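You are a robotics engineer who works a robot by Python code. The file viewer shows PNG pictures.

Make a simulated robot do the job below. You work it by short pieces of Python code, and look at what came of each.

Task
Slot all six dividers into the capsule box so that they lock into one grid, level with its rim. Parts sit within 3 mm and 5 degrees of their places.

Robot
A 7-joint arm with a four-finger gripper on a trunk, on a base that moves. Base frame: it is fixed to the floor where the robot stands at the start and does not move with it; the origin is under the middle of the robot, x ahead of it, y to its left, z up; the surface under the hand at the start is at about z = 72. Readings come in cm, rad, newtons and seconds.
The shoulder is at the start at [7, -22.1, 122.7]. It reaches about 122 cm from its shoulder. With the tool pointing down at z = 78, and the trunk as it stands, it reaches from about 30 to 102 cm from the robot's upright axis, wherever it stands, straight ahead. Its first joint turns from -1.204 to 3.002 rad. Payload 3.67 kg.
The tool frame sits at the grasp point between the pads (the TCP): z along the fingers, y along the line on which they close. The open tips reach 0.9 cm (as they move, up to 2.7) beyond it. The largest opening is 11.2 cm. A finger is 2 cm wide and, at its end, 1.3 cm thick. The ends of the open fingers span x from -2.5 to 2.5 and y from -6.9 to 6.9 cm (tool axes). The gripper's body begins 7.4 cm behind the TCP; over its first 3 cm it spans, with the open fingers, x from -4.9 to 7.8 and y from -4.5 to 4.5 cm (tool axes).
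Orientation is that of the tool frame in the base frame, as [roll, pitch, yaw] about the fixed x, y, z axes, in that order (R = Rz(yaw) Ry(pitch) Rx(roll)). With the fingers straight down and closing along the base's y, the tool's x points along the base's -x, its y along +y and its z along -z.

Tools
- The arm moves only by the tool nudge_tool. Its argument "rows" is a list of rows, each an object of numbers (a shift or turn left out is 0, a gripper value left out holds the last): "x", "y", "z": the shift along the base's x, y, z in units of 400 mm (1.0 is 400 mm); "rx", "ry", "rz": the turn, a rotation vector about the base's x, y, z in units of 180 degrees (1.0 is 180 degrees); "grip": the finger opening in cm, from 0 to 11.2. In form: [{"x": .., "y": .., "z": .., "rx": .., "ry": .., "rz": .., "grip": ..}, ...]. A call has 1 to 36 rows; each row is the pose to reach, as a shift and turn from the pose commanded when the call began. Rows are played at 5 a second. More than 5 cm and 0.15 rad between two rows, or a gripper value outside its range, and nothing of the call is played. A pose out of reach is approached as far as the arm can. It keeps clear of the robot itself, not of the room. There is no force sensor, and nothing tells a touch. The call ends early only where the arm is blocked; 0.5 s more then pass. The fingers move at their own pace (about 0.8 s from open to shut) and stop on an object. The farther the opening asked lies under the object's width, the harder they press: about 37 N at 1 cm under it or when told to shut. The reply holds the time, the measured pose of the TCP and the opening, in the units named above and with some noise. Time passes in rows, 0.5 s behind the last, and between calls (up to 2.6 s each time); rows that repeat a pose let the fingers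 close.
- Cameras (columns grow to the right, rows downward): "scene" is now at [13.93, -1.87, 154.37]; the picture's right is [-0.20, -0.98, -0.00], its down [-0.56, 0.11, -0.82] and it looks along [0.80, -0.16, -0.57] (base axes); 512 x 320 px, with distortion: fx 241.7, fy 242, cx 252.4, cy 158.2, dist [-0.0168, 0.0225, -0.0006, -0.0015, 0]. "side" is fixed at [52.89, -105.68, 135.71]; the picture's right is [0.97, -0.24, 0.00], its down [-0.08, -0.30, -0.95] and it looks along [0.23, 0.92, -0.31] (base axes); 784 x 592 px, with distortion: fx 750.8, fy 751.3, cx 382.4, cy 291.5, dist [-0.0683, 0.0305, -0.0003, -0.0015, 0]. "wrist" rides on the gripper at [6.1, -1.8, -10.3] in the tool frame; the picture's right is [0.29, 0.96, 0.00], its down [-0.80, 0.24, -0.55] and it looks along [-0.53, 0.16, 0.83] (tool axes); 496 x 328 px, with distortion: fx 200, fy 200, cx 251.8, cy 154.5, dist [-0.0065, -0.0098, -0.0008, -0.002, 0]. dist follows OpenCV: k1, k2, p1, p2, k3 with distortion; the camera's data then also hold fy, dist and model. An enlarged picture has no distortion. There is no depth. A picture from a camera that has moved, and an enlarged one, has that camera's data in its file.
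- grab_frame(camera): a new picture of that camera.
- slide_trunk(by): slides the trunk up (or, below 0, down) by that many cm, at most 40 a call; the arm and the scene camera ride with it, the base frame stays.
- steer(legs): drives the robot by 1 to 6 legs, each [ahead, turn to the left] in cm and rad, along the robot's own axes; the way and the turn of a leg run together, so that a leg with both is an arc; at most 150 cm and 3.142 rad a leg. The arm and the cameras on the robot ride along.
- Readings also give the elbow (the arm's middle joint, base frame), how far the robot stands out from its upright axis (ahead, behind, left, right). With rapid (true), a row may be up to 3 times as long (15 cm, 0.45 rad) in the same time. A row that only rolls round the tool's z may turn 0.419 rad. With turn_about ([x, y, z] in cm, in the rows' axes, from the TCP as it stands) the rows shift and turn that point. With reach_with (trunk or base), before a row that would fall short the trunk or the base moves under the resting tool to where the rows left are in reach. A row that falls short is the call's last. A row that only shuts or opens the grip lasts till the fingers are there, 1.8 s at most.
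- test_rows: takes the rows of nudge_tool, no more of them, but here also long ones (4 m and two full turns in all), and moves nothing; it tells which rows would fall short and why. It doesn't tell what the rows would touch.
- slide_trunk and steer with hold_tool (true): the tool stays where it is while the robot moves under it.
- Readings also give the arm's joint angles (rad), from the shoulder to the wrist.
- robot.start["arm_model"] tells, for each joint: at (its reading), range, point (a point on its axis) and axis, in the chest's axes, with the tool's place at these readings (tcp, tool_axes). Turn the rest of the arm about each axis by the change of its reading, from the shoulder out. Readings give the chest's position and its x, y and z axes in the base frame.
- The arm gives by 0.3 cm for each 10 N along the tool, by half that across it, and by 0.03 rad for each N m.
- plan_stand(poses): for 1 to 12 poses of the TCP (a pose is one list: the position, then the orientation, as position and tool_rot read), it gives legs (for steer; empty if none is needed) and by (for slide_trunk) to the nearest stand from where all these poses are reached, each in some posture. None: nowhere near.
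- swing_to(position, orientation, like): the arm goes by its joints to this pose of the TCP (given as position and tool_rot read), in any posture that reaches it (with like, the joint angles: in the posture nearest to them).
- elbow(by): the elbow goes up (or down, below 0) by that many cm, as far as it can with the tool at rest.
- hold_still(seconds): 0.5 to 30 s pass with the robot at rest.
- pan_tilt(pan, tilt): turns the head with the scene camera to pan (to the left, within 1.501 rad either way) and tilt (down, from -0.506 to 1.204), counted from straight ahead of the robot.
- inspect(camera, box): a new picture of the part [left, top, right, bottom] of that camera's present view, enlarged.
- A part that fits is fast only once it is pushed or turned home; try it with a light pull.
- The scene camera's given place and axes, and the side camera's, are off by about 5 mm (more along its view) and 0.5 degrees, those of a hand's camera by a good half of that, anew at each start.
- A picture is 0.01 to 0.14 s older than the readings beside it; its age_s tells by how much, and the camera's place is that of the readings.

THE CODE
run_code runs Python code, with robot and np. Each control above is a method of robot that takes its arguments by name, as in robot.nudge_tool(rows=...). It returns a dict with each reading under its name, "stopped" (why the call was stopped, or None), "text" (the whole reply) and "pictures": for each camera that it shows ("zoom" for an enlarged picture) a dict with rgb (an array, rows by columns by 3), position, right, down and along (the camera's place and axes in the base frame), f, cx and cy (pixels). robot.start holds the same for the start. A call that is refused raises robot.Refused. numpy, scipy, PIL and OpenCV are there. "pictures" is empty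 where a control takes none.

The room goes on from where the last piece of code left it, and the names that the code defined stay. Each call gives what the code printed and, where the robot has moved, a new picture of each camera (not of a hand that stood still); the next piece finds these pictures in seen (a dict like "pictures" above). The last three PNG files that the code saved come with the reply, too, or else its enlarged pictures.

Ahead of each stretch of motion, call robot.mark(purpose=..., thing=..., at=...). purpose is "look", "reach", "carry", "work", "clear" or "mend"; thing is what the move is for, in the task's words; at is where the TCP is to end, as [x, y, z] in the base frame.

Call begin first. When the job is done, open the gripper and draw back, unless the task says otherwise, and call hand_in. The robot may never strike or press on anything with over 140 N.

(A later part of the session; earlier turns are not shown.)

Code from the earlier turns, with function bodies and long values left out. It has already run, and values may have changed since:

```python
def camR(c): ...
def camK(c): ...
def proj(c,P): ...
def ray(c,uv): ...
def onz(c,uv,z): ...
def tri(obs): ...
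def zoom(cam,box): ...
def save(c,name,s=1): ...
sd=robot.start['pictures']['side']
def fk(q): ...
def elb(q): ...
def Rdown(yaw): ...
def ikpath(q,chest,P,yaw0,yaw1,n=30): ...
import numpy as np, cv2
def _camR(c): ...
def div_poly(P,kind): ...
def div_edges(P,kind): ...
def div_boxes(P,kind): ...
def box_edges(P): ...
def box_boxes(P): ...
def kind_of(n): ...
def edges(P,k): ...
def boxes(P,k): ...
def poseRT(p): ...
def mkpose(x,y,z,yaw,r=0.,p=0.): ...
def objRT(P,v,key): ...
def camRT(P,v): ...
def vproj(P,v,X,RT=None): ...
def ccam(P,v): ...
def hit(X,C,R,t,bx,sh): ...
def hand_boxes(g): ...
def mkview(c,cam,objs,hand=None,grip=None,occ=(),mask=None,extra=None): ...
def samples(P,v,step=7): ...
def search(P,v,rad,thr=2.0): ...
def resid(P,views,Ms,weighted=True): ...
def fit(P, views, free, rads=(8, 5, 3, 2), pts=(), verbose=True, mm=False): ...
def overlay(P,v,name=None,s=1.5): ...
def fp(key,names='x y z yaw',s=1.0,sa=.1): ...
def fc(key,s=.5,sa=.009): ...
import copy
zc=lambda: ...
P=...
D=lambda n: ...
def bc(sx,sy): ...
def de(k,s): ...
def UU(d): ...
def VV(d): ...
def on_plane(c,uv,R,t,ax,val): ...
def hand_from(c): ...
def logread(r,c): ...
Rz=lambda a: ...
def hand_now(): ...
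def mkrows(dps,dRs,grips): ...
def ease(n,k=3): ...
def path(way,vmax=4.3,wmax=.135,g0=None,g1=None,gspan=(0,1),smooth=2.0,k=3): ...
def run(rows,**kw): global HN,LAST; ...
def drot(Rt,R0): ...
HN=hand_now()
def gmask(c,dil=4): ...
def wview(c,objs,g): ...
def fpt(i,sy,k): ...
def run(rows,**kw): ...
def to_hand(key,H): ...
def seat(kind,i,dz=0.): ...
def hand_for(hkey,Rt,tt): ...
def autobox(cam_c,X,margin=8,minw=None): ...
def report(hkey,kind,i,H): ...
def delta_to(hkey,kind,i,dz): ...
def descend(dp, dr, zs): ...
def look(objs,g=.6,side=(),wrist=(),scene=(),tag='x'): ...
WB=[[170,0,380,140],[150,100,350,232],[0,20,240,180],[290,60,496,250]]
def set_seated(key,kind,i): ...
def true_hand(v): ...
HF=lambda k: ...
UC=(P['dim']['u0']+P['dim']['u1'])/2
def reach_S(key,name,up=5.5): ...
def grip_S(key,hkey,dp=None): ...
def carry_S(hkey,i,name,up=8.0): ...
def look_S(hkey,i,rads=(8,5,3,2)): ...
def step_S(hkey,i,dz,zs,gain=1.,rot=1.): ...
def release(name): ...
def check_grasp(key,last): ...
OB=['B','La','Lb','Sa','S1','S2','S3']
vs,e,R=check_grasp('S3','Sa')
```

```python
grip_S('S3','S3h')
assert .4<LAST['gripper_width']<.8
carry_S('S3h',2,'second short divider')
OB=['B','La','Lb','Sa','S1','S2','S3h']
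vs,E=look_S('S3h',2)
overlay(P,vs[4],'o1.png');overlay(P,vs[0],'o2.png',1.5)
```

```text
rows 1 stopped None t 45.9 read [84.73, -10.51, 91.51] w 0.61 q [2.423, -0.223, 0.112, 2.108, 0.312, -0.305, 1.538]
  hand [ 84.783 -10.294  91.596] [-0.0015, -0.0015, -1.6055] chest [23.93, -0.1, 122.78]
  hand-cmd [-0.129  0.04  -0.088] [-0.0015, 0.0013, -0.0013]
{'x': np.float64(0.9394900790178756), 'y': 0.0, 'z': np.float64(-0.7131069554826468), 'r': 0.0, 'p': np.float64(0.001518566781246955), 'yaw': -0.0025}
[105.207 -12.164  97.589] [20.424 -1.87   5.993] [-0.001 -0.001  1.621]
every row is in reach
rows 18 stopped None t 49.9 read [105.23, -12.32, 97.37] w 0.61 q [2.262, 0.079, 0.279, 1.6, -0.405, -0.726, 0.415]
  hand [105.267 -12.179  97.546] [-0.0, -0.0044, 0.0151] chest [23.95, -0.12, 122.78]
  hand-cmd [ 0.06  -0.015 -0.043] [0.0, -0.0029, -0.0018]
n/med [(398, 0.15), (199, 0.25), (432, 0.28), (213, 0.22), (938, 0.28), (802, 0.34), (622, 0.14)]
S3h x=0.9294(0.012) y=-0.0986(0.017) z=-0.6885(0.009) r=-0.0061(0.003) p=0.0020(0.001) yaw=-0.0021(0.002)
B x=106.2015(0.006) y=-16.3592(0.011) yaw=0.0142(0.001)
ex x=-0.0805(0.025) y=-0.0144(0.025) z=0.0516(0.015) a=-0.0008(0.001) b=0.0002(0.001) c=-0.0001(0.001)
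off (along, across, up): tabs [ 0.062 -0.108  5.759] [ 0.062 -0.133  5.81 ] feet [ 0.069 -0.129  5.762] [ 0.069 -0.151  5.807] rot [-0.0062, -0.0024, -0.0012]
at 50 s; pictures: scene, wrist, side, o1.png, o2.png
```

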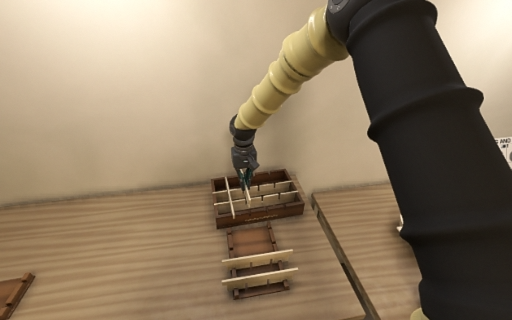

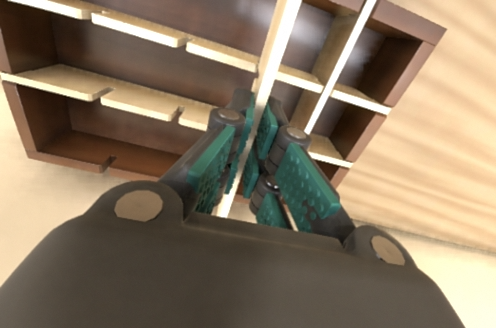

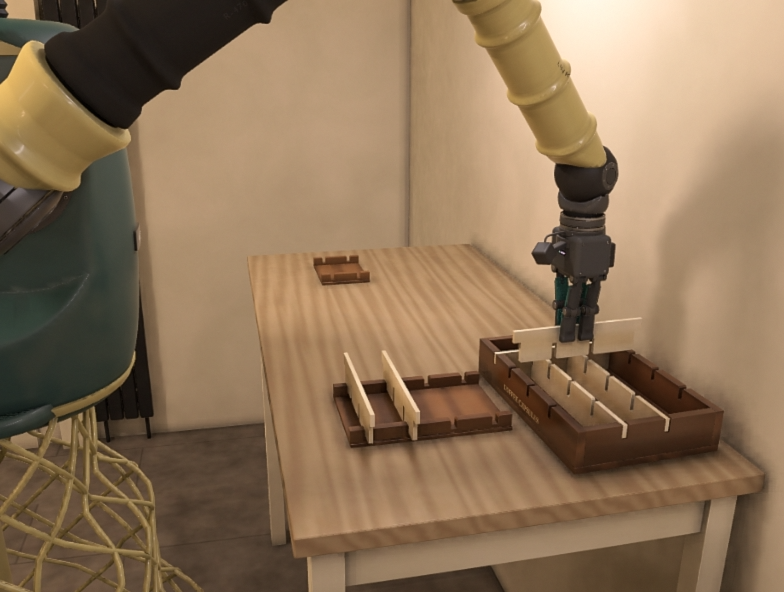

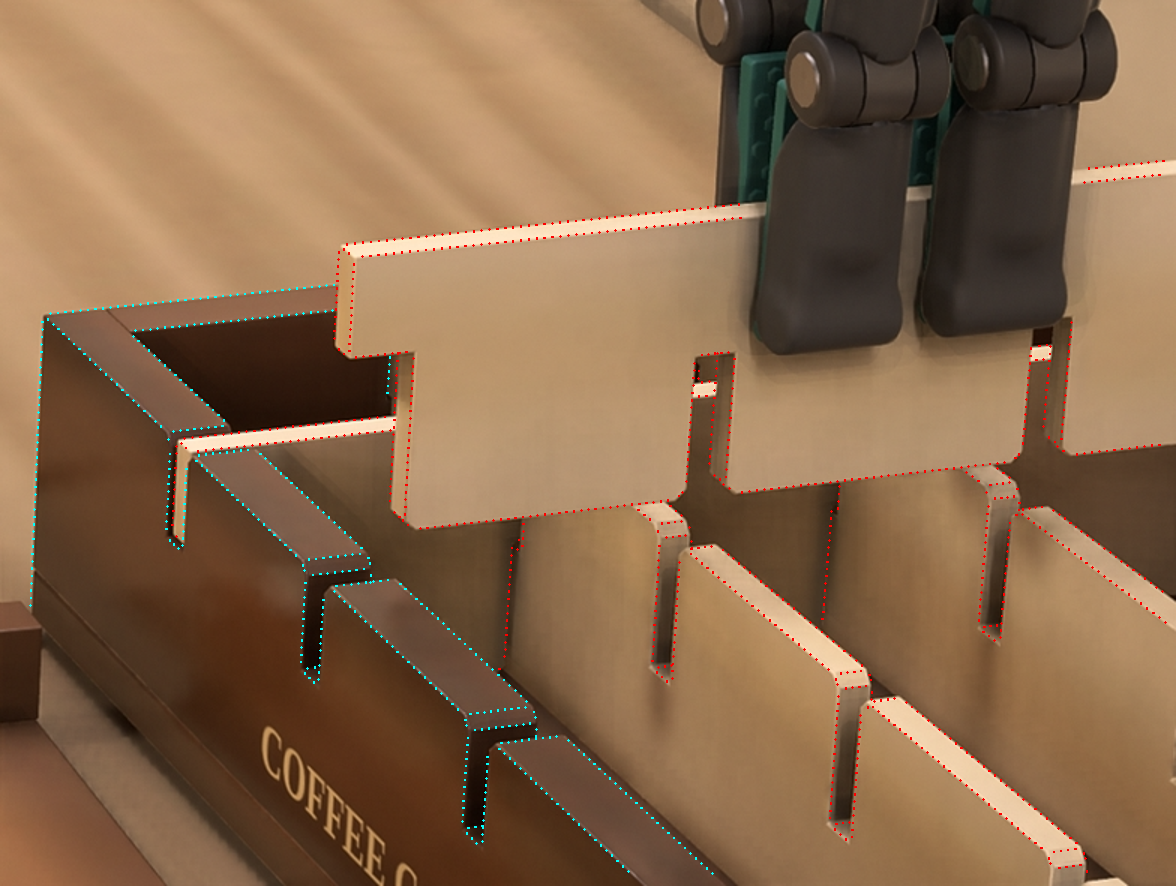

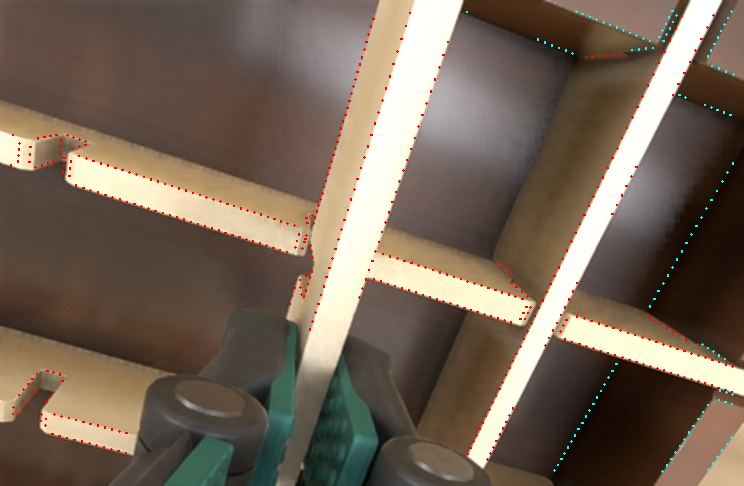

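```python
def insert_S(hkey,i):
    step_S(hkey,i,2.8,[.08,.28,.55,.82,1],gain=.85,rot=.3)
    vs,E=look_S(hkey,i,(5,3,2))
    if np.abs(E[:,:2]).max()>.2 or abs(E[:,2].mean()-2.8)>.25 or abs(E[0,2]-E[1,2])>.25:
        print('not true: halt'); return vs,E
    step_S(hkey,i,0.0,[.07,.22,.42,.64,.86,1],gain=.8,rot=0)
    return look_S(hkey,i,(5,3,2))
vs,E=insert_S('S3h',2)
save(vs[4]['c'],'o1.png');save(vs[5]['c'],'o2.png')
```

```text
step [-0.083  0.094 -2.984] [0.002 0.001 0.   ]
rows 5 stopped None t 51.3 read [105.16, -12.11, 94.44] w 0.61 q [2.225, 0.065, 0.271, 1.599, -0.405, -0.688, 0.421]
  hand [105.192 -12.071  94.421] [-0.0009, -0.0038, 0.0146] chest [23.97, -0.12, 122.78]
  hand-cmd [ 0.068 -0.001 -0.184] [-0.0027, -0.003, -0.0027]
n/med [(300, 0.12), (190, 0.31), (356, 0.26), (262, 0.23), (827, 0.24), (679, 0.37), (587, 0.15)]
S3h x=0.9128(0.016) y=0.0380(0.017) z=-0.7569(0.012) r=-0.0072(0.005) p=0.0022(0.002) yaw=-0.0026(0.002)
B x=106.2044(0.006) y=-16.3538(0.010) yaw=0.0145(0.001)
ex x=0.0119(0.023) y=0.0715(0.021) z=-0.0896(0.014) a=-0.0001(0.001) b=-0.0011(0.001) c=-0.0015(0.001)
off (along, across, up): tabs [-0.032  0.142  2.573] [-0.032  0.088  2.607] feet [-0.027  0.113  2.575] [-0.027  0.065  2.605] rot [-0.0081, -0.0016, -0.0026]
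step [ 0.    -0.096 -2.59 ] [0. 0. 0.]
rows 6 stopped None t 52.7 read [105.02, -12.29, 91.78] w 0.61 q [2.19, 0.058, 0.258, 1.593, -0.408, -0.653, 0.421]
  hand [105.023 -12.133  91.904] [-0.0005, -0.004, 0.0151] chest [23.97, -0.11, 122.78]
  hand-cmd [-0.101  0.033 -0.111] [-0.0023, -0.0033, -0.0021]
n/med [(222, 0.18), (166, 0.42), (342, 0.32), (303, 0.21), (902, 0.36), (824, 0.37), (565, 0.15)]
S3h x=0.9431(0.031) y=-0.0294(0.016) z=-0.8442(0.012) r=-0.0002(0.016) p=0.0007(0.002) yaw=-0.0005(0.002)
B x=106.2018(0.006) y=-16.3584(0.010) yaw=0.0145(0.001)
ex x=-0.0885(0.021) y=0.1166(0.018) z=0.0325(0.013) a=0.0002(0.001) b=-0.0006(0.001) c=-0.0007(0.001)
off (along, across, up): tabs [-0.165  0.004 -0.05 ] [-0.165  0.009  0.021] feet [-0.154  0.002 -0.046] [-0.154  0.007  0.017] rot [-0.0007, -0.0033, 0.0002]
at 53 s; pictures: scene, wrist, side, o1.png, o2.png
```

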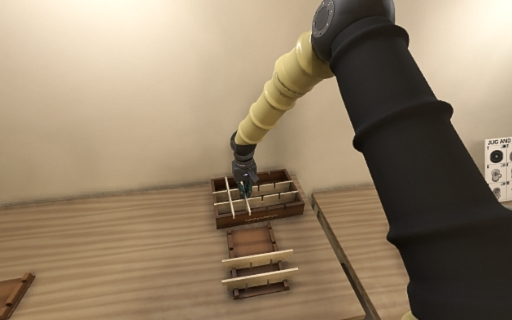

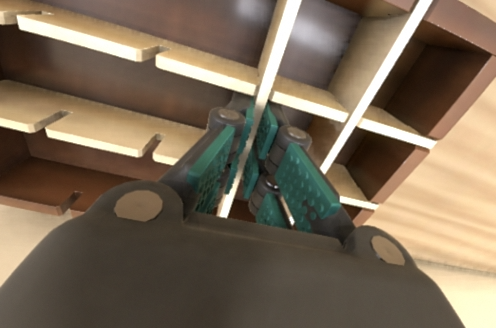

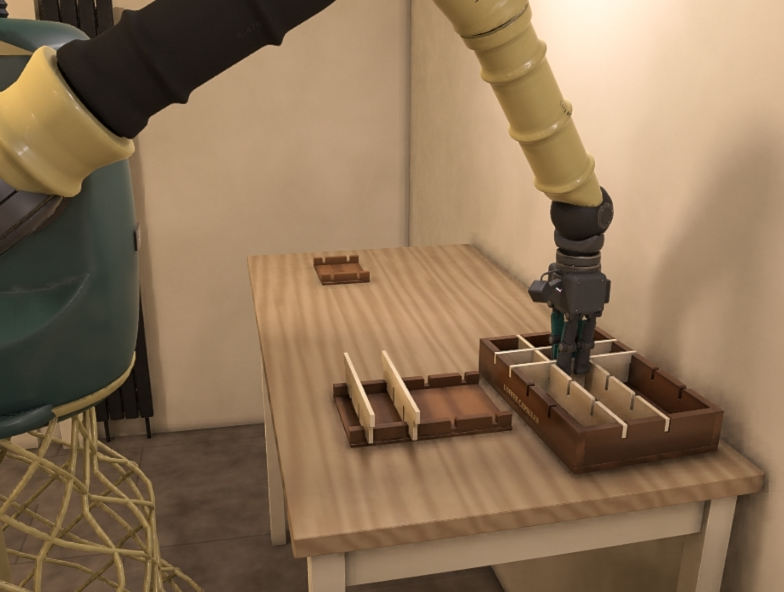

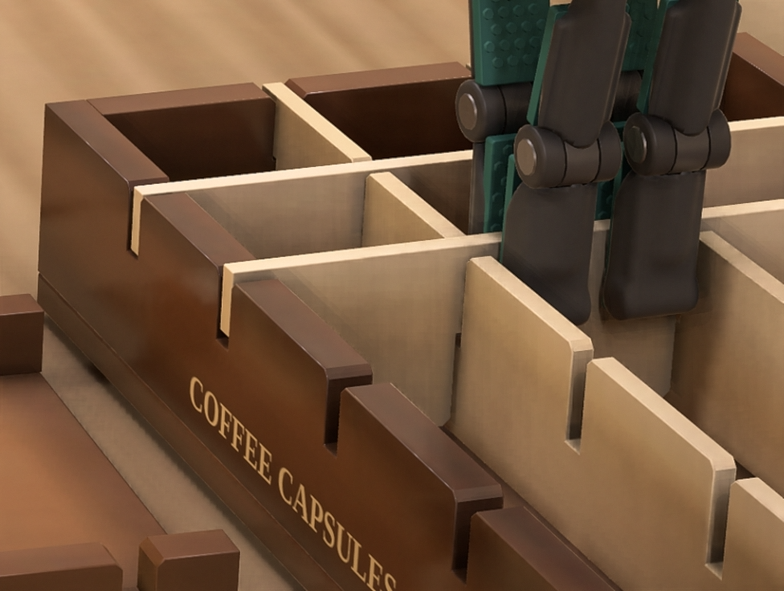

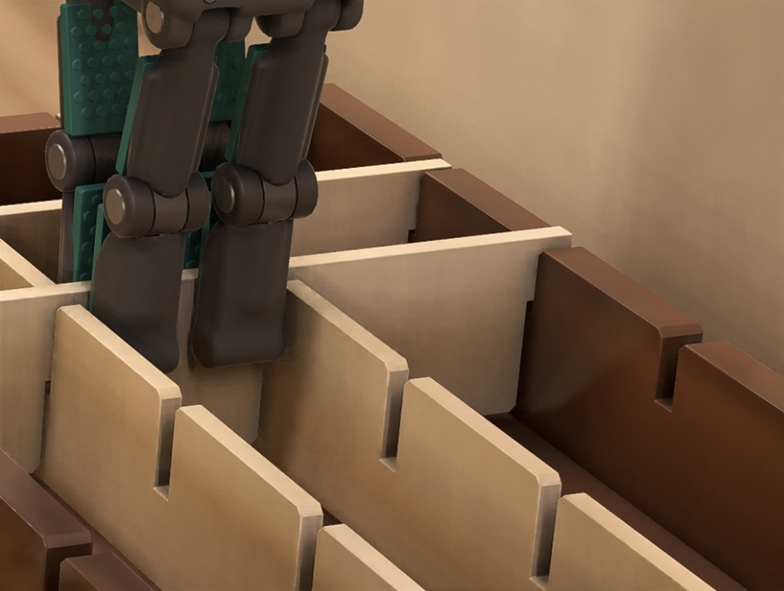

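```python
im=overlay(P,vs[5],None,3); im.crop((1000,400,2200,1350)).save('o1.png')
Pb=copy.deepcopy(P)
for dz in (.1,.2,.3):
    P['S3h']=dict(Pb['S3h']); P['S3h']['z']+=dz; P['S3h']['x']+=.1; P['ex']=zc()
    fit(P,vs,HF('S3h'),rads=(4,3,2)); report('S3h','S',2,HN)
im=overlay(P,vs[5],None,3); im.crop((1000,400,2200,1350)).save('o2.png')
```

```text
n/med [(223, 0.18), (166, 0.42), (344, 0.32), (301, 0.21), (910, 0.35), (842, 0.36), (565, 0.15)]
S3h x=1.0401(0.029) y=-0.0315(0.017) z=-0.8429(0.012) r=-0.0007(0.014) p=0.0004(0.002) yaw=-0.0009(0.002)
B x=106.2020(0.006) y=-16.3587(0.010) yaw=0.0145(0.001)
ex x=-0.0885(0.021) y=0.1170(0.018) z=0.0325(0.013) a=0.0002(0.001) b=-0.0005(0.001) c=-0.0008(0.001)
off (along, across, up): tabs [-0.068  0.007 -0.051] [-0.068  0.001  0.025] feet [-0.056  0.003 -0.047] [-0.056 -0.002  0.021] rot [-0.0012, -0.0036, -0.0003]
n/med [(234, 0.17), (166, 0.42), (339, 0.31), (305, 0.2), (933, 0.32), (864, 0.31), (564, 0.14)]
S3h x=1.0120(0.017) y=-0.0781(0.016) z=-0.5350(0.010) r=-0.0018(0.005) p=-0.0003(0.001) yaw=-0.0023(0.002)
B x=106.2017(0.006) y=-16.3577(0.011) yaw=0.0145(0.001)
ex x=-0.0860(0.021) y=0.1168(0.018) z=0.0345(0.013) a=0.0002(0.001) b=-0.0005(0.001) c=-0.0008(0.001)
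off (along, across, up): tabs [-0.095 -0.029  0.249] [-0.096 -0.062  0.341] feet [-0.082 -0.038  0.254] [-0.082 -0.068  0.336] rot [-0.0023, -0.0043, -0.0016]
n/med [(234, 0.17), (166, 0.42), (339, 0.32), (305, 0.2), (933, 0.32), (864, 0.31), (564, 0.14)]
S3h x=1.0119(0.017) y=-0.0783(0.016) z=-0.5348(0.010) r=-0.0018(0.005) p=-0.0003(0.001) yaw=-0.0023(0.002)
B x=106.2017(0.006) y=-16.3577(0.011) yaw=0.0145(0.001)
ex x=-0.0862(0.021) y=0.1168(0.018) z=0.0344(0.013) a=0.0002(0.001) b=-0.0005(0.001) c=-0.0008(0.001)
off (along, across, up): tabs [-0.095 -0.029  0.249] [-0.096 -0.063  0.341] feet [-0.082 -0.038  0.254] [-0.082 -0.068  0.336] rot [-0.0023, -0.0043, -0.0016]
at 53 s; pictures: o1.png, o2.png
```

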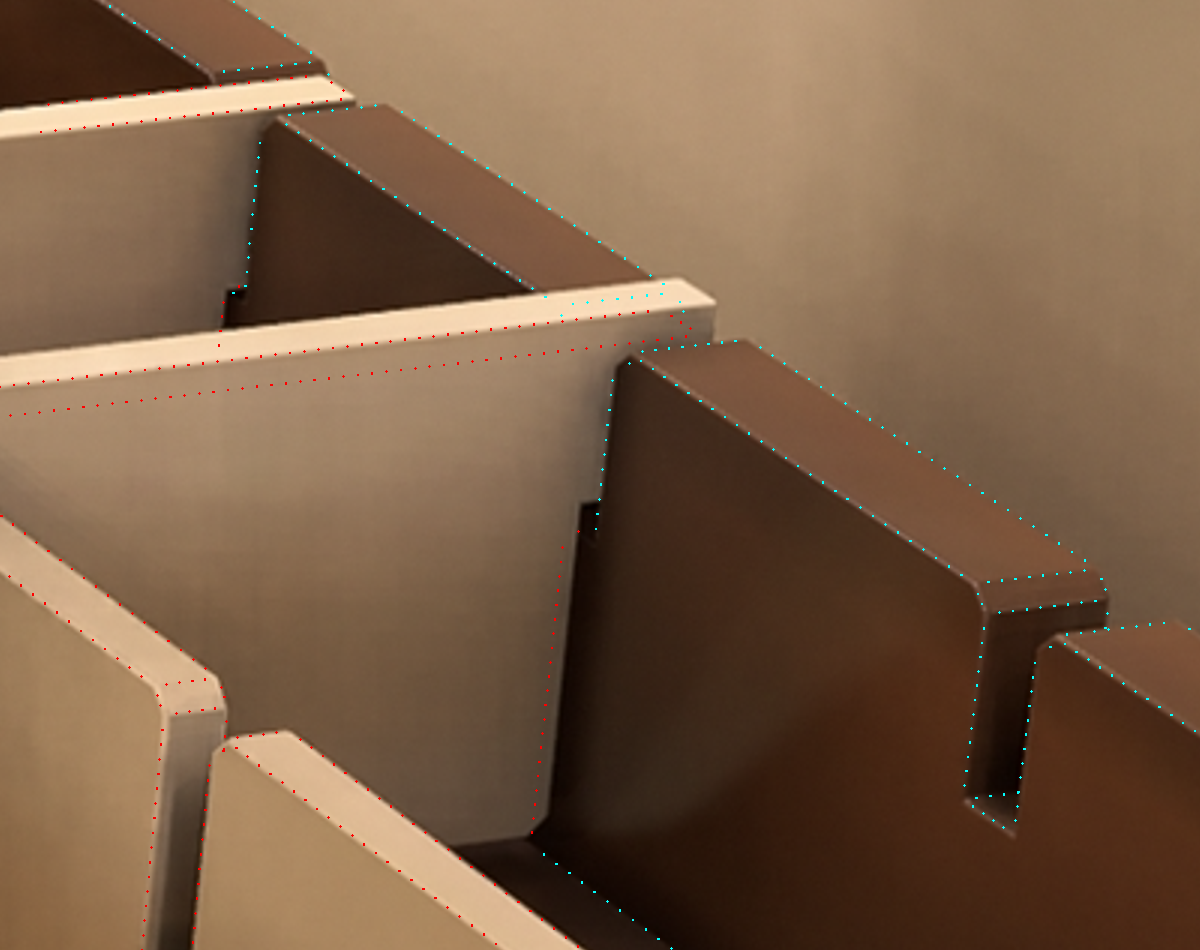

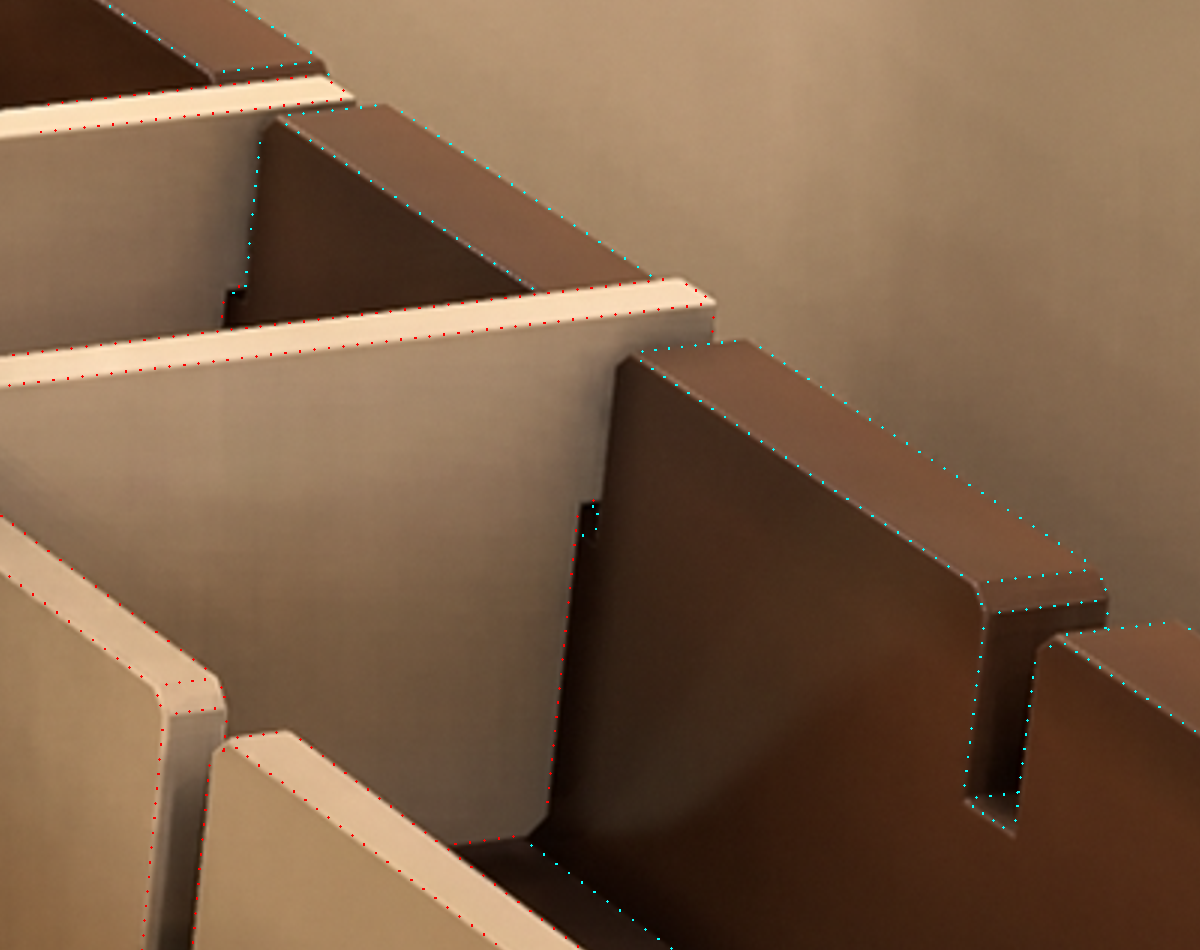

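```python
def score(vs,key):
    sc_=0
    for v in vs:
        M=search(P,v,2); 
        if key in M:
            r=resid(P,[v],[{key:M[key]}],False)[0]; sc_+=(np.abs(r)<1).sum()
    return sc_
def robust_fit(vs,key,free,dzs=(0,.2,-.2,.4),rads=(5,3,2)):
    fit(P,[dict(v,objs=[o for o in v['objs'] if o!=key],occ=[key]) for v in vs],[f for f in free if f[0]!=key],rads=(6,3),verbose=False)
    p0=dict(P[key]); best=None; out=[]
    for dz in dzs:
        P[key]=dict(p0); P[key]['z']+=dz
        sub=[dict(v,objs=[key],occ=[o for o in v['objs'] if o!=key]) for v in vs]
        fit(P,sub,[f for f in free if f[0]==key],rads=rads,verbose=False); s_=score(sub,key); out.append((round(P[key]['z'],3),int(s_)))
        if best is None or s_>best[0]: best=(s_,dict(P[key]))
    P[key]=best[1]; print('starts',out); fit(P,vs,free,rads=(2,))
def look_S(hkey,i,rads=(6,3,2)):
    R,t=poseRT(P[hkey]); R=HN[0]@R; t=HN[1]+HN[0]@t; Rs,ts=seat('S',i)
    bx=[autobox(sd,[t+R@[s*10.6,0,0],t+R@[s*1,0,0],ts+Rs@[s*10.6,0,-3],ts+Rs@[s*1,0,-3]]) for s in (-1,1)]
    vs=look(OB,side=bx,wrist=WB,scene=[[205,155,310,230]])
    robust_fit(vs,hkey,HF(hkey),rads=rads); E=report(hkey,'S',i,HN); return vs,E
r=run([dict(x=.03/40,z=-.3/40)])
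vs,E=look_S('S3h',2)
save(vs[4]['c'],'o1.png');save(vs[5]['c'],'o2.png')
```

```text
rows 1 stopped None t 53.2 read [105.06, -12.15, 91.73] w 0.61 q [2.185, 0.058, 0.26, 1.59, -0.408, -0.654, 0.419]
  hand [105.103 -12.078  91.77 ] [0.0003, -0.0032, 0.0163] chest [23.93, -0.1, 122.79]
  hand-cmd [-0.052  0.089  0.055] [-0.0015, -0.0025, -0.0009]
starts [(-0.629, 385), (-0.323, 264), (-0.63, 385), (-0.199, 212)]
n/med [(228, 0.14), (171, 0.44), (333, 0.28), (310, 0.17), (967, 0.22), (862, 0.32), (571, 0.14)]
S3h x=0.9414(0.017) y=-0.1282(0.016) z=-0.6311(0.010) r=-0.0027(0.005) p=0.0001(0.001) yaw=-0.0033(0.002)
B x=106.2088(0.006) y=-16.3512(0.010) yaw=0.0149(0.001)
ex x=-0.1157(0.021) y=0.0423(0.018) z=0.0309(0.013) a=-0.0008(0.001) b=0.0001(0.001) c=-0.0015(0.001)
off (along, across, up): tabs [-0.094 -0.027  0.031] [-0.094 -0.065  0.097] feet [-0.084 -0.036  0.035] [-0.084 -0.071  0.094] rot [-0.0024, -0.0031, -0.0018]
at 53 s; pictures: scene, wrist, side, o1.png, o2.png
```

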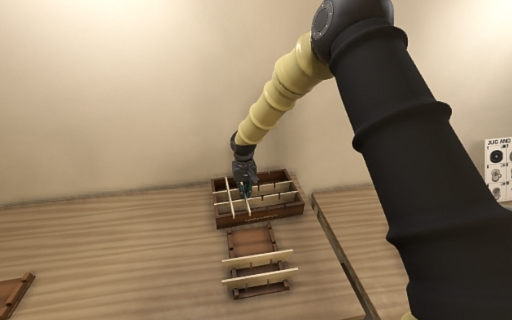

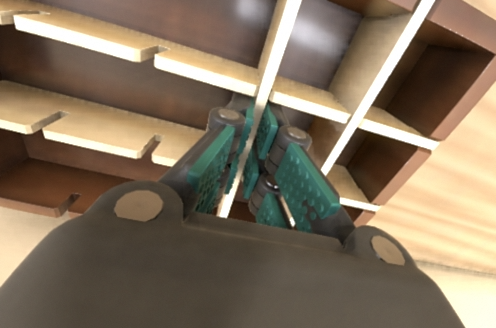

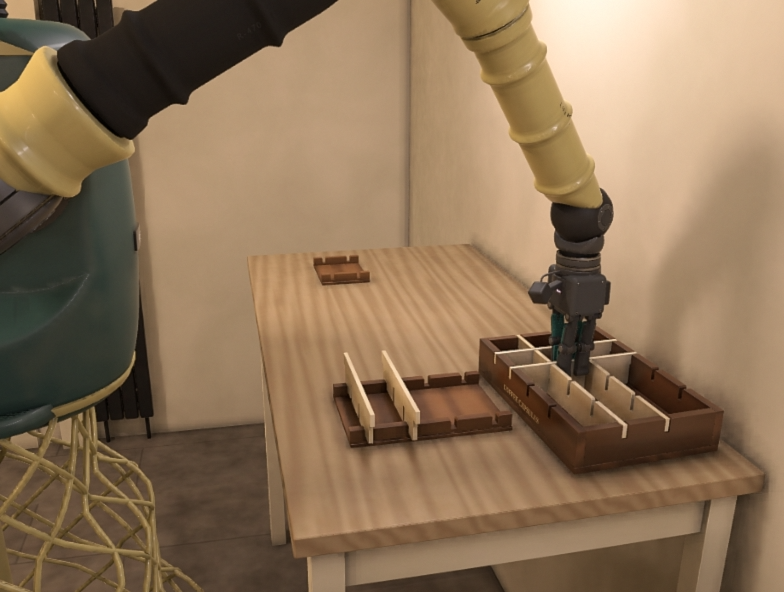

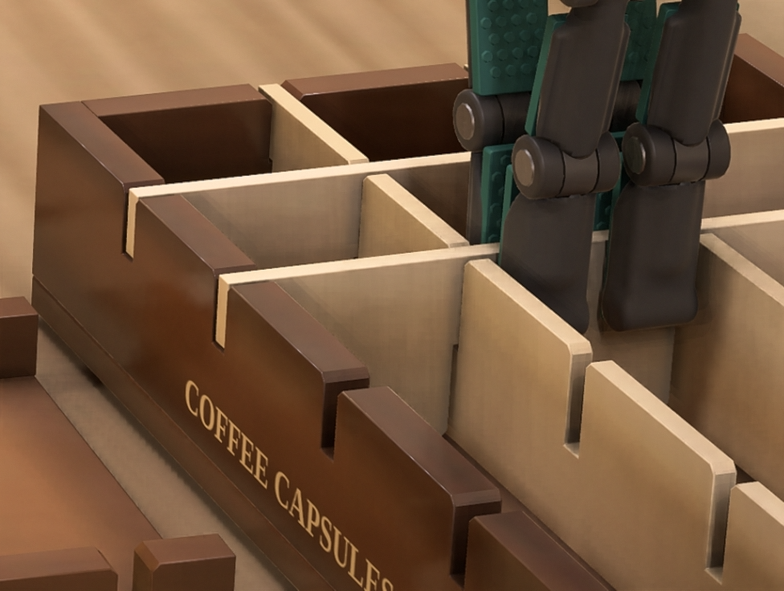

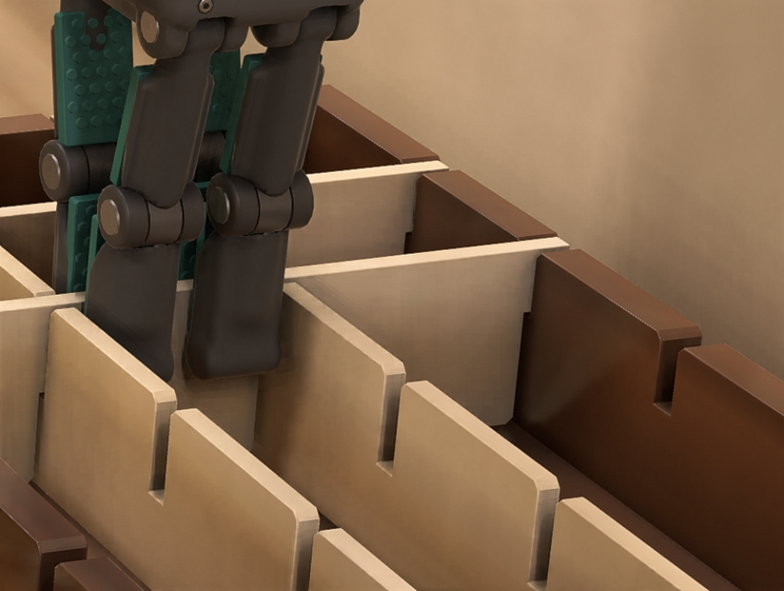

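```python
release('second short divider'); set_seated('Sb','S',2)
reach_S('S2','third short divider',up=6.0)
OB=['B','La','Lb','Sa','Sb','S1','S2']
vs,e,R=check_grasp('S2','Sb'); print(seat('S',2)[1])
save(vs[6]['c'],'o1.png');overlay(P,vs[0],'o2.png')
```

```text
rows 1 stopped None t 53.7 read [105.0, -12.41, 91.61] w 2.99 q [2.185, 0.058, 0.258, 1.592, -0.408, -0.654, 0.419]
  hand [104.967 -12.23   91.822] [-0.0019, -0.0026, 0.0166] chest [23.93, -0.11, 122.78]
  hand-cmd [-0.188 -0.063  0.108] [-0.0038, -0.0019, -0.0007]
every row is in reach
[[ 0.     0.     0.603  0.   ]
 [ 0.     0.     2.211  0.   ]
 [-0.036 -0.     4.774  0.119]
 [-1.338 -0.008  6.02   4.442]
 [-3.532 -0.022  6.052 11.728]] [[-23.281  -0.144   6.342  77.306]
 [-25.42   -0.157   6.298  84.411]
 [-26.229  -0.162   4.407  87.097]
 [-26.229  -0.162   1.895  87.097]
 [-26.229  -0.162   0.388  87.097]
 [-26.229  -0.162  -0.115  87.097]]
rows 19 stopped None t 58.0 read [78.85, -12.38, 91.59] w 2.99 q [2.381, 0.159, 0.328, 2.251, -1.103, -0.38, -0.325]
  hand [ 78.986 -12.488  91.567] [0.0001, -0.0011, 1.5351] chest [24.08, 0.0, 122.64]
  hand-cmd [ 0.249 -0.097 -0.141] [0.001, -0.0001, -0.0023]
err [-0.088 -0.252 -0.141] [ 0.001 -0.    -0.002]
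n/med [(199, 0.17), (201, 0.21), (46, 0.32), (133, 0.15), (479, 0.2), (291, 0.22), (1441, 0.23), (372, 0.18)]
Sb x=106.0810(0.029) y=-12.1666(0.044) z=91.0853(0.022) r=0.0033(0.008) p=-0.0006(0.002) yaw=0.0132(0.003)
S2 x=78.7681(0.008) y=-11.5091(0.026) yaw=1.5376(0.001)
B x=106.2024(0.008) y=-16.3534(0.014) yaw=0.0149(0.001)
ex x=-0.0216(0.021) y=0.0245(0.030) z=-0.0064(0.022) a=-0.0000(0.002) b=-0.0009(0.001) c=-0.0003(0.001)
grasp error [-0.066 -0.255 -0.173]
[106.14  -12.149  91.078]
at 58 s; pictures: scene, wrist, side, o1.png, o2.png
```

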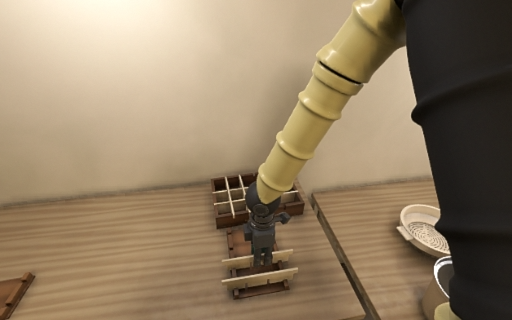

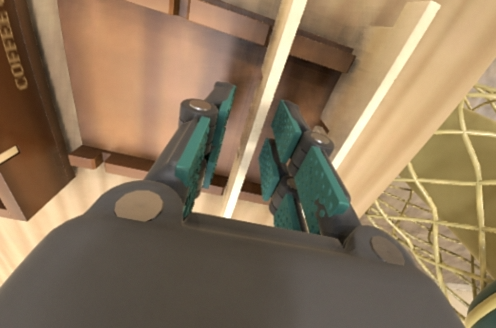

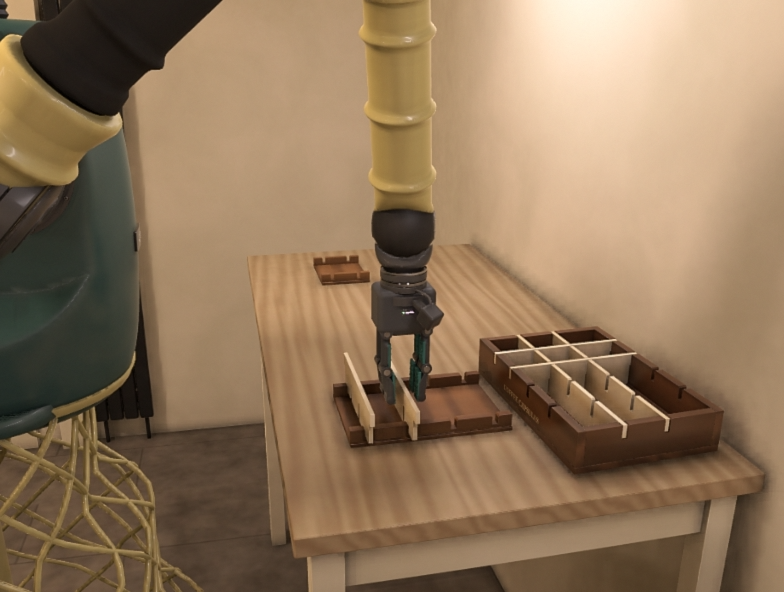

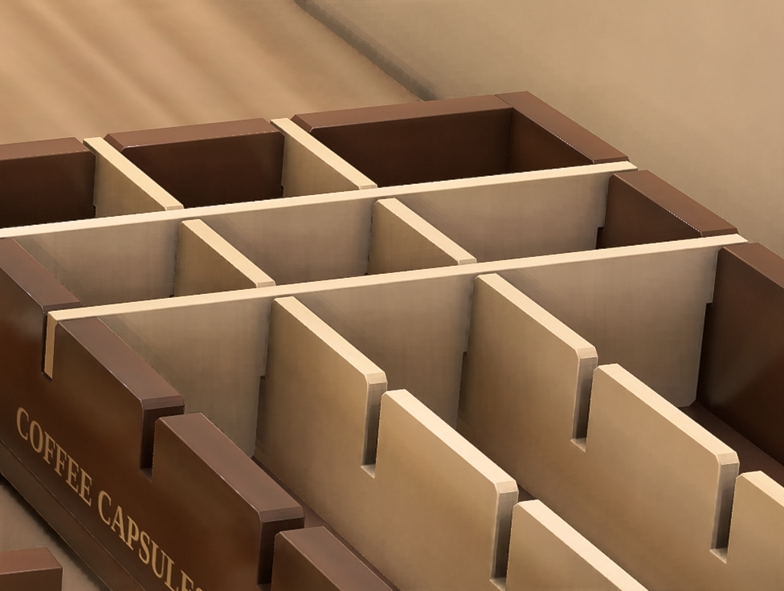

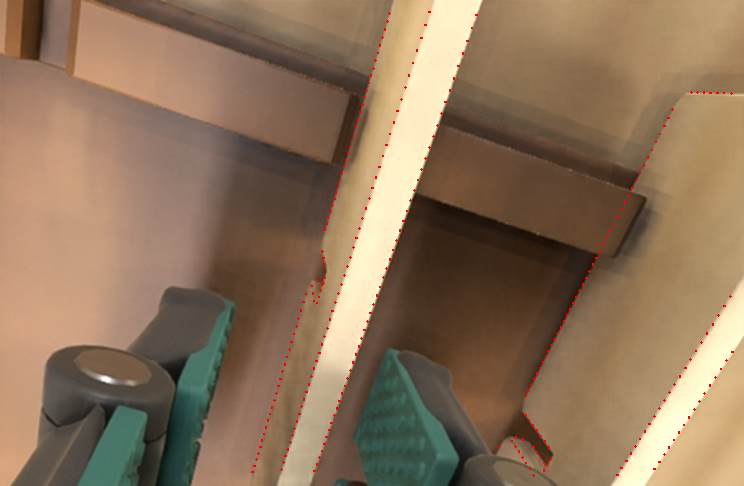

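```python
grip_S('S2','S2h',dp=-(R@e)*np.array([.9,.9,.6]))
assert .4<LAST['gripper_width']<.8
carry_S('S2h',1,'third short divider')
OB=['B','La','Lb','Sa','Sb','S1','S2h']
vs,E=look_S('S2h',1,(8,5,3,2))
overlay(P,vs[4],'o1.png');overlay(P,vs[0],'o2.png',1.5)
```

```text
rows 3 stopped None t 59.0 read [78.74, -12.19, 91.54] w 0.59 q [2.386, 0.155, 0.328, 2.257, -1.103, -0.377, -0.319]
  hand [ 78.844 -12.372  91.708] [-0.0016, -0.0017, 1.535] chest [24.09, 0.01, 122.64]
  hand-cmd [ 0.335 -0.047 -0.104] [0.0017, -0.0019, -0.0024]
{'x': np.float64(0.858035790761456), 'y': 0.0, 'z': np.float64(-0.8010989757637254), 'r': 0.0, 'p': np.float64(0.0017365084169933542), 'yaw': -0.0025}
[105.373 -18.367  97.677] [26.529 -5.996  5.97 ] [ 0.001 -0.002 -1.52 ]
every row is in reach
rows 18 stopped None t 63.0 read [105.09, -18.38, 97.65] w 0.59 q [2.278, 0.152, 0.236, 1.62, -0.419, -0.724, 0.351]
  hand [105.205 -18.354  97.687] [0.0021, -0.0005, 0.0107] chest [24.1, -0.01, 122.68]
  hand-cmd [-0.168  0.013  0.009] [0.0021, 0.0013, -0.0067]
starts [(-0.832, 712), (-0.542, 424), (-0.832, 713), (-0.542, 424)]
n/med [(364, 0.28), (210, 0.31), (328, 0.26), (387, 0.19), (1148, 0.27), (795, 0.28), (660, 0.19)]
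S2h x=0.8226(0.012) y=0.0047(0.017) z=-0.8325(0.009) r=0.0012(0.003) p=0.0010(0.001) yaw=-0.0009(0.001)
B x=106.2079(0.006) y=-16.3496(0.010) yaw=0.0143(0.001)
ex x=0.0223(0.025) y=-0.0097(0.025) z=0.0043(0.013) a=-0.0008(0.001) b=-0.0011(0.001) c=0.0003(0.001)
off (along, across, up): tabs [-0.209  0.066  5.783] [-0.209 -0.028  5.771] feet [-0.211  0.071  5.782] [-0.211 -0.013  5.772] rot [0.0033, 0.0005, -0.0044]
at 63 s; pictures: scene, wrist, side, o1.png, o2.png
```

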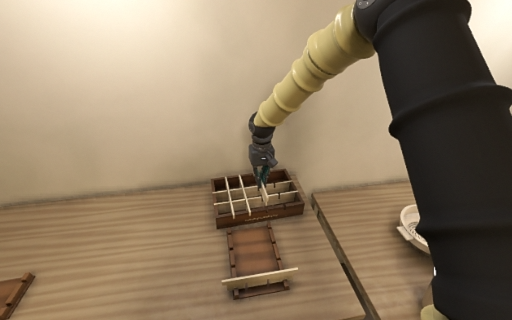

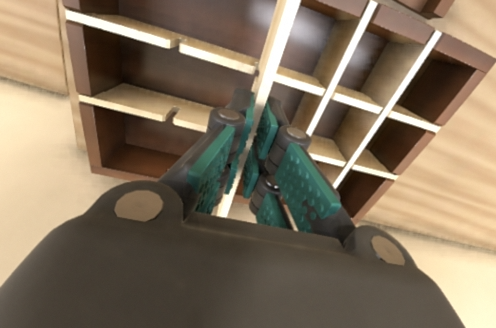

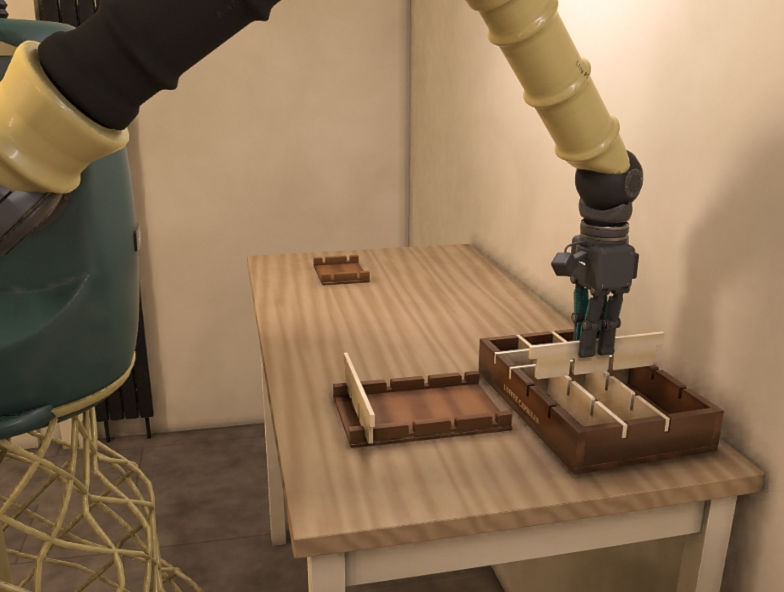

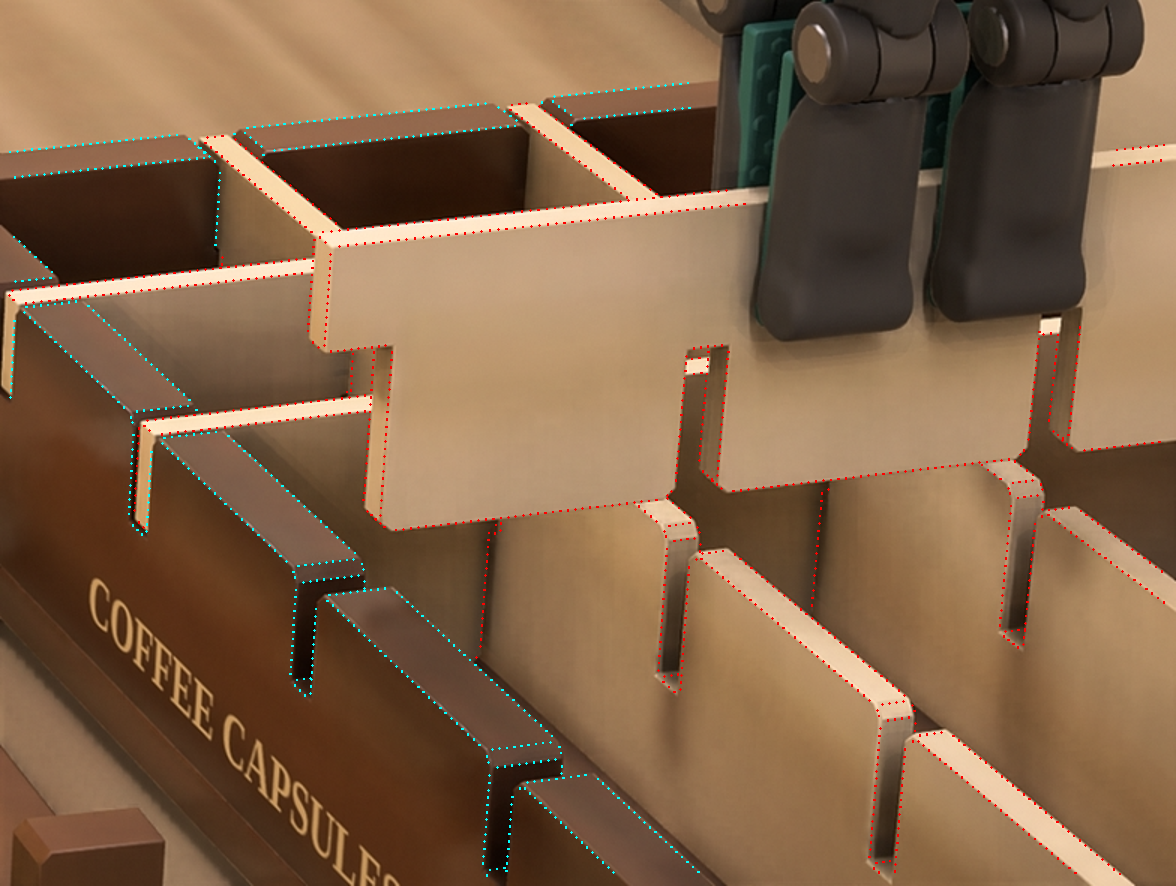

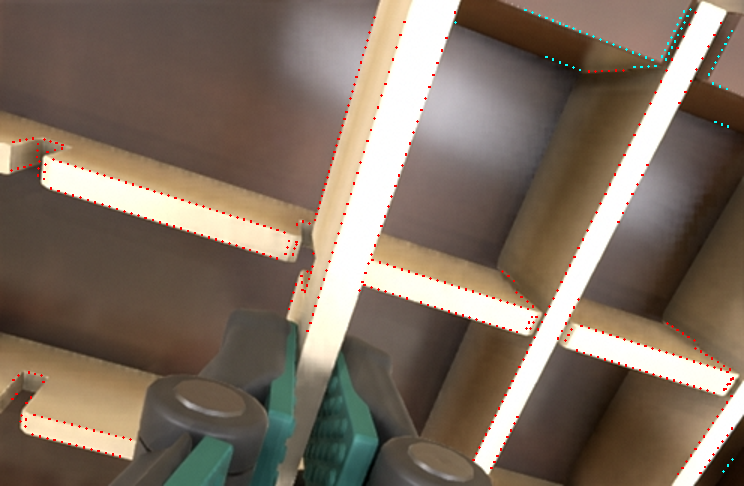

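```python
def insert_S(hkey,i):
    step_S(hkey,i,2.8,[.08,.28,.55,.82,1],gain=.9,rot=.4)
    vs,E=look_S(hkey,i)
    if np.abs(E[:,:2]).max()>.2 or abs(E[:,2].mean()-2.8)>.25 or abs(E[0,2]-E[1,2])>.25:
        print('not true: halt'); return vs,E
    step_S(hkey,i,-0.02,[.07,.22,.42,.64,.86,1],gain=.8,rot=0)
    return look_S(hkey,i)
vs,E=insert_S('S2h',1)
save(vs[4]['c'],'o1.png');save(vs[5]['c'],'o2.png')
```

```text
step [ 0.162 -0.037 -2.977] [-0.001 -0.     0.002]
rows 5 stopped None t 64.4 read [105.29, -18.27, 94.54] w 0.59 q [2.236, 0.143, 0.227, 1.611, -0.422, -0.688, 0.349]
  hand [105.271 -18.414  94.732] [0.0009, -0.0017, 0.0145] chest [24.1, 0.0, 122.68]
  hand-cmd [-0.265 -0.009  0.032] [0.0022, 0.0003, -0.0048]
starts [(-0.811, 504), (-0.81, 504), (-1.117, 313), (-0.444, 320)]
n/med [(286, 0.18), (189, 0.24), (335, 0.27), (415, 0.2), (1175, 0.33), (821, 0.26), (630, 0.17)]
S2h x=0.9248(0.014) y=0.0644(0.015) z=-0.8102(0.010) r=0.0027(0.003) p=0.0010(0.001) yaw=-0.0037(0.001)
B x=106.2032(0.006) y=-16.3561(0.008) yaw=0.0148(0.001)
ex x=0.0531(0.021) y=0.1025(0.020) z=0.0515(0.010) a=0.0000(0.001) b=-0.0007(0.001) c=-0.0020(0.001)
off (along, across, up): tabs [-0.035  0.069  2.838] [-0.035 -0.016  2.854] feet [-0.033  0.076  2.839] [-0.033  0.001  2.853] rot [0.0036, -0.0008, -0.004]
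step [ 0.004 -0.042 -2.866] [-0.  0.  0.]
rows 6 stopped None t 66.0 read [105.33, -18.49, 91.86] w 0.59 q [2.196, 0.14, 0.223, 1.6, -0.433, -0.658, 0.354]
  hand [105.263 -18.355  91.951] [0.0031, -0.0025, 0.0171] chest [23.99, -0.05, 122.53]
  hand-cmd [-0.276  0.092  0.116] [0.0044, -0.0005, -0.0021]
starts [(-0.867, 355), (-0.536, 266), (-0.867, 355), (-0.355, 180)]
n/med [(206, 0.19), (149, 0.43), (353, 0.31), (435, 0.21), (1051, 0.32), (922, 0.31), (603, 0.19)]
S2h x=0.9543(0.024) y=-0.0401(0.016) z=-0.8670(0.011) r=0.0078(0.010) p=0.0021(0.001) yaw=-0.0039(0.002)
B x=106.2086(0.006) y=-16.3464(0.008) yaw=0.0149(0.001)
ex x=-0.0367(0.019) y=0.0702(0.017) z=0.1016(0.009) a=-0.0007(0.001) b=0.0008(0.001) c=-0.0016(0.001)
off (along, across, up): tabs [-0.018  0.007  0.004] [-0.018 -0.029  0.013] feet [-0.016  0.04   0.005] [-0.016  0.008  0.013] rot [0.0109, -0.0005, -0.0017]
at 66 s; pictures: scene, wrist, side, o1.png, o2.png
```

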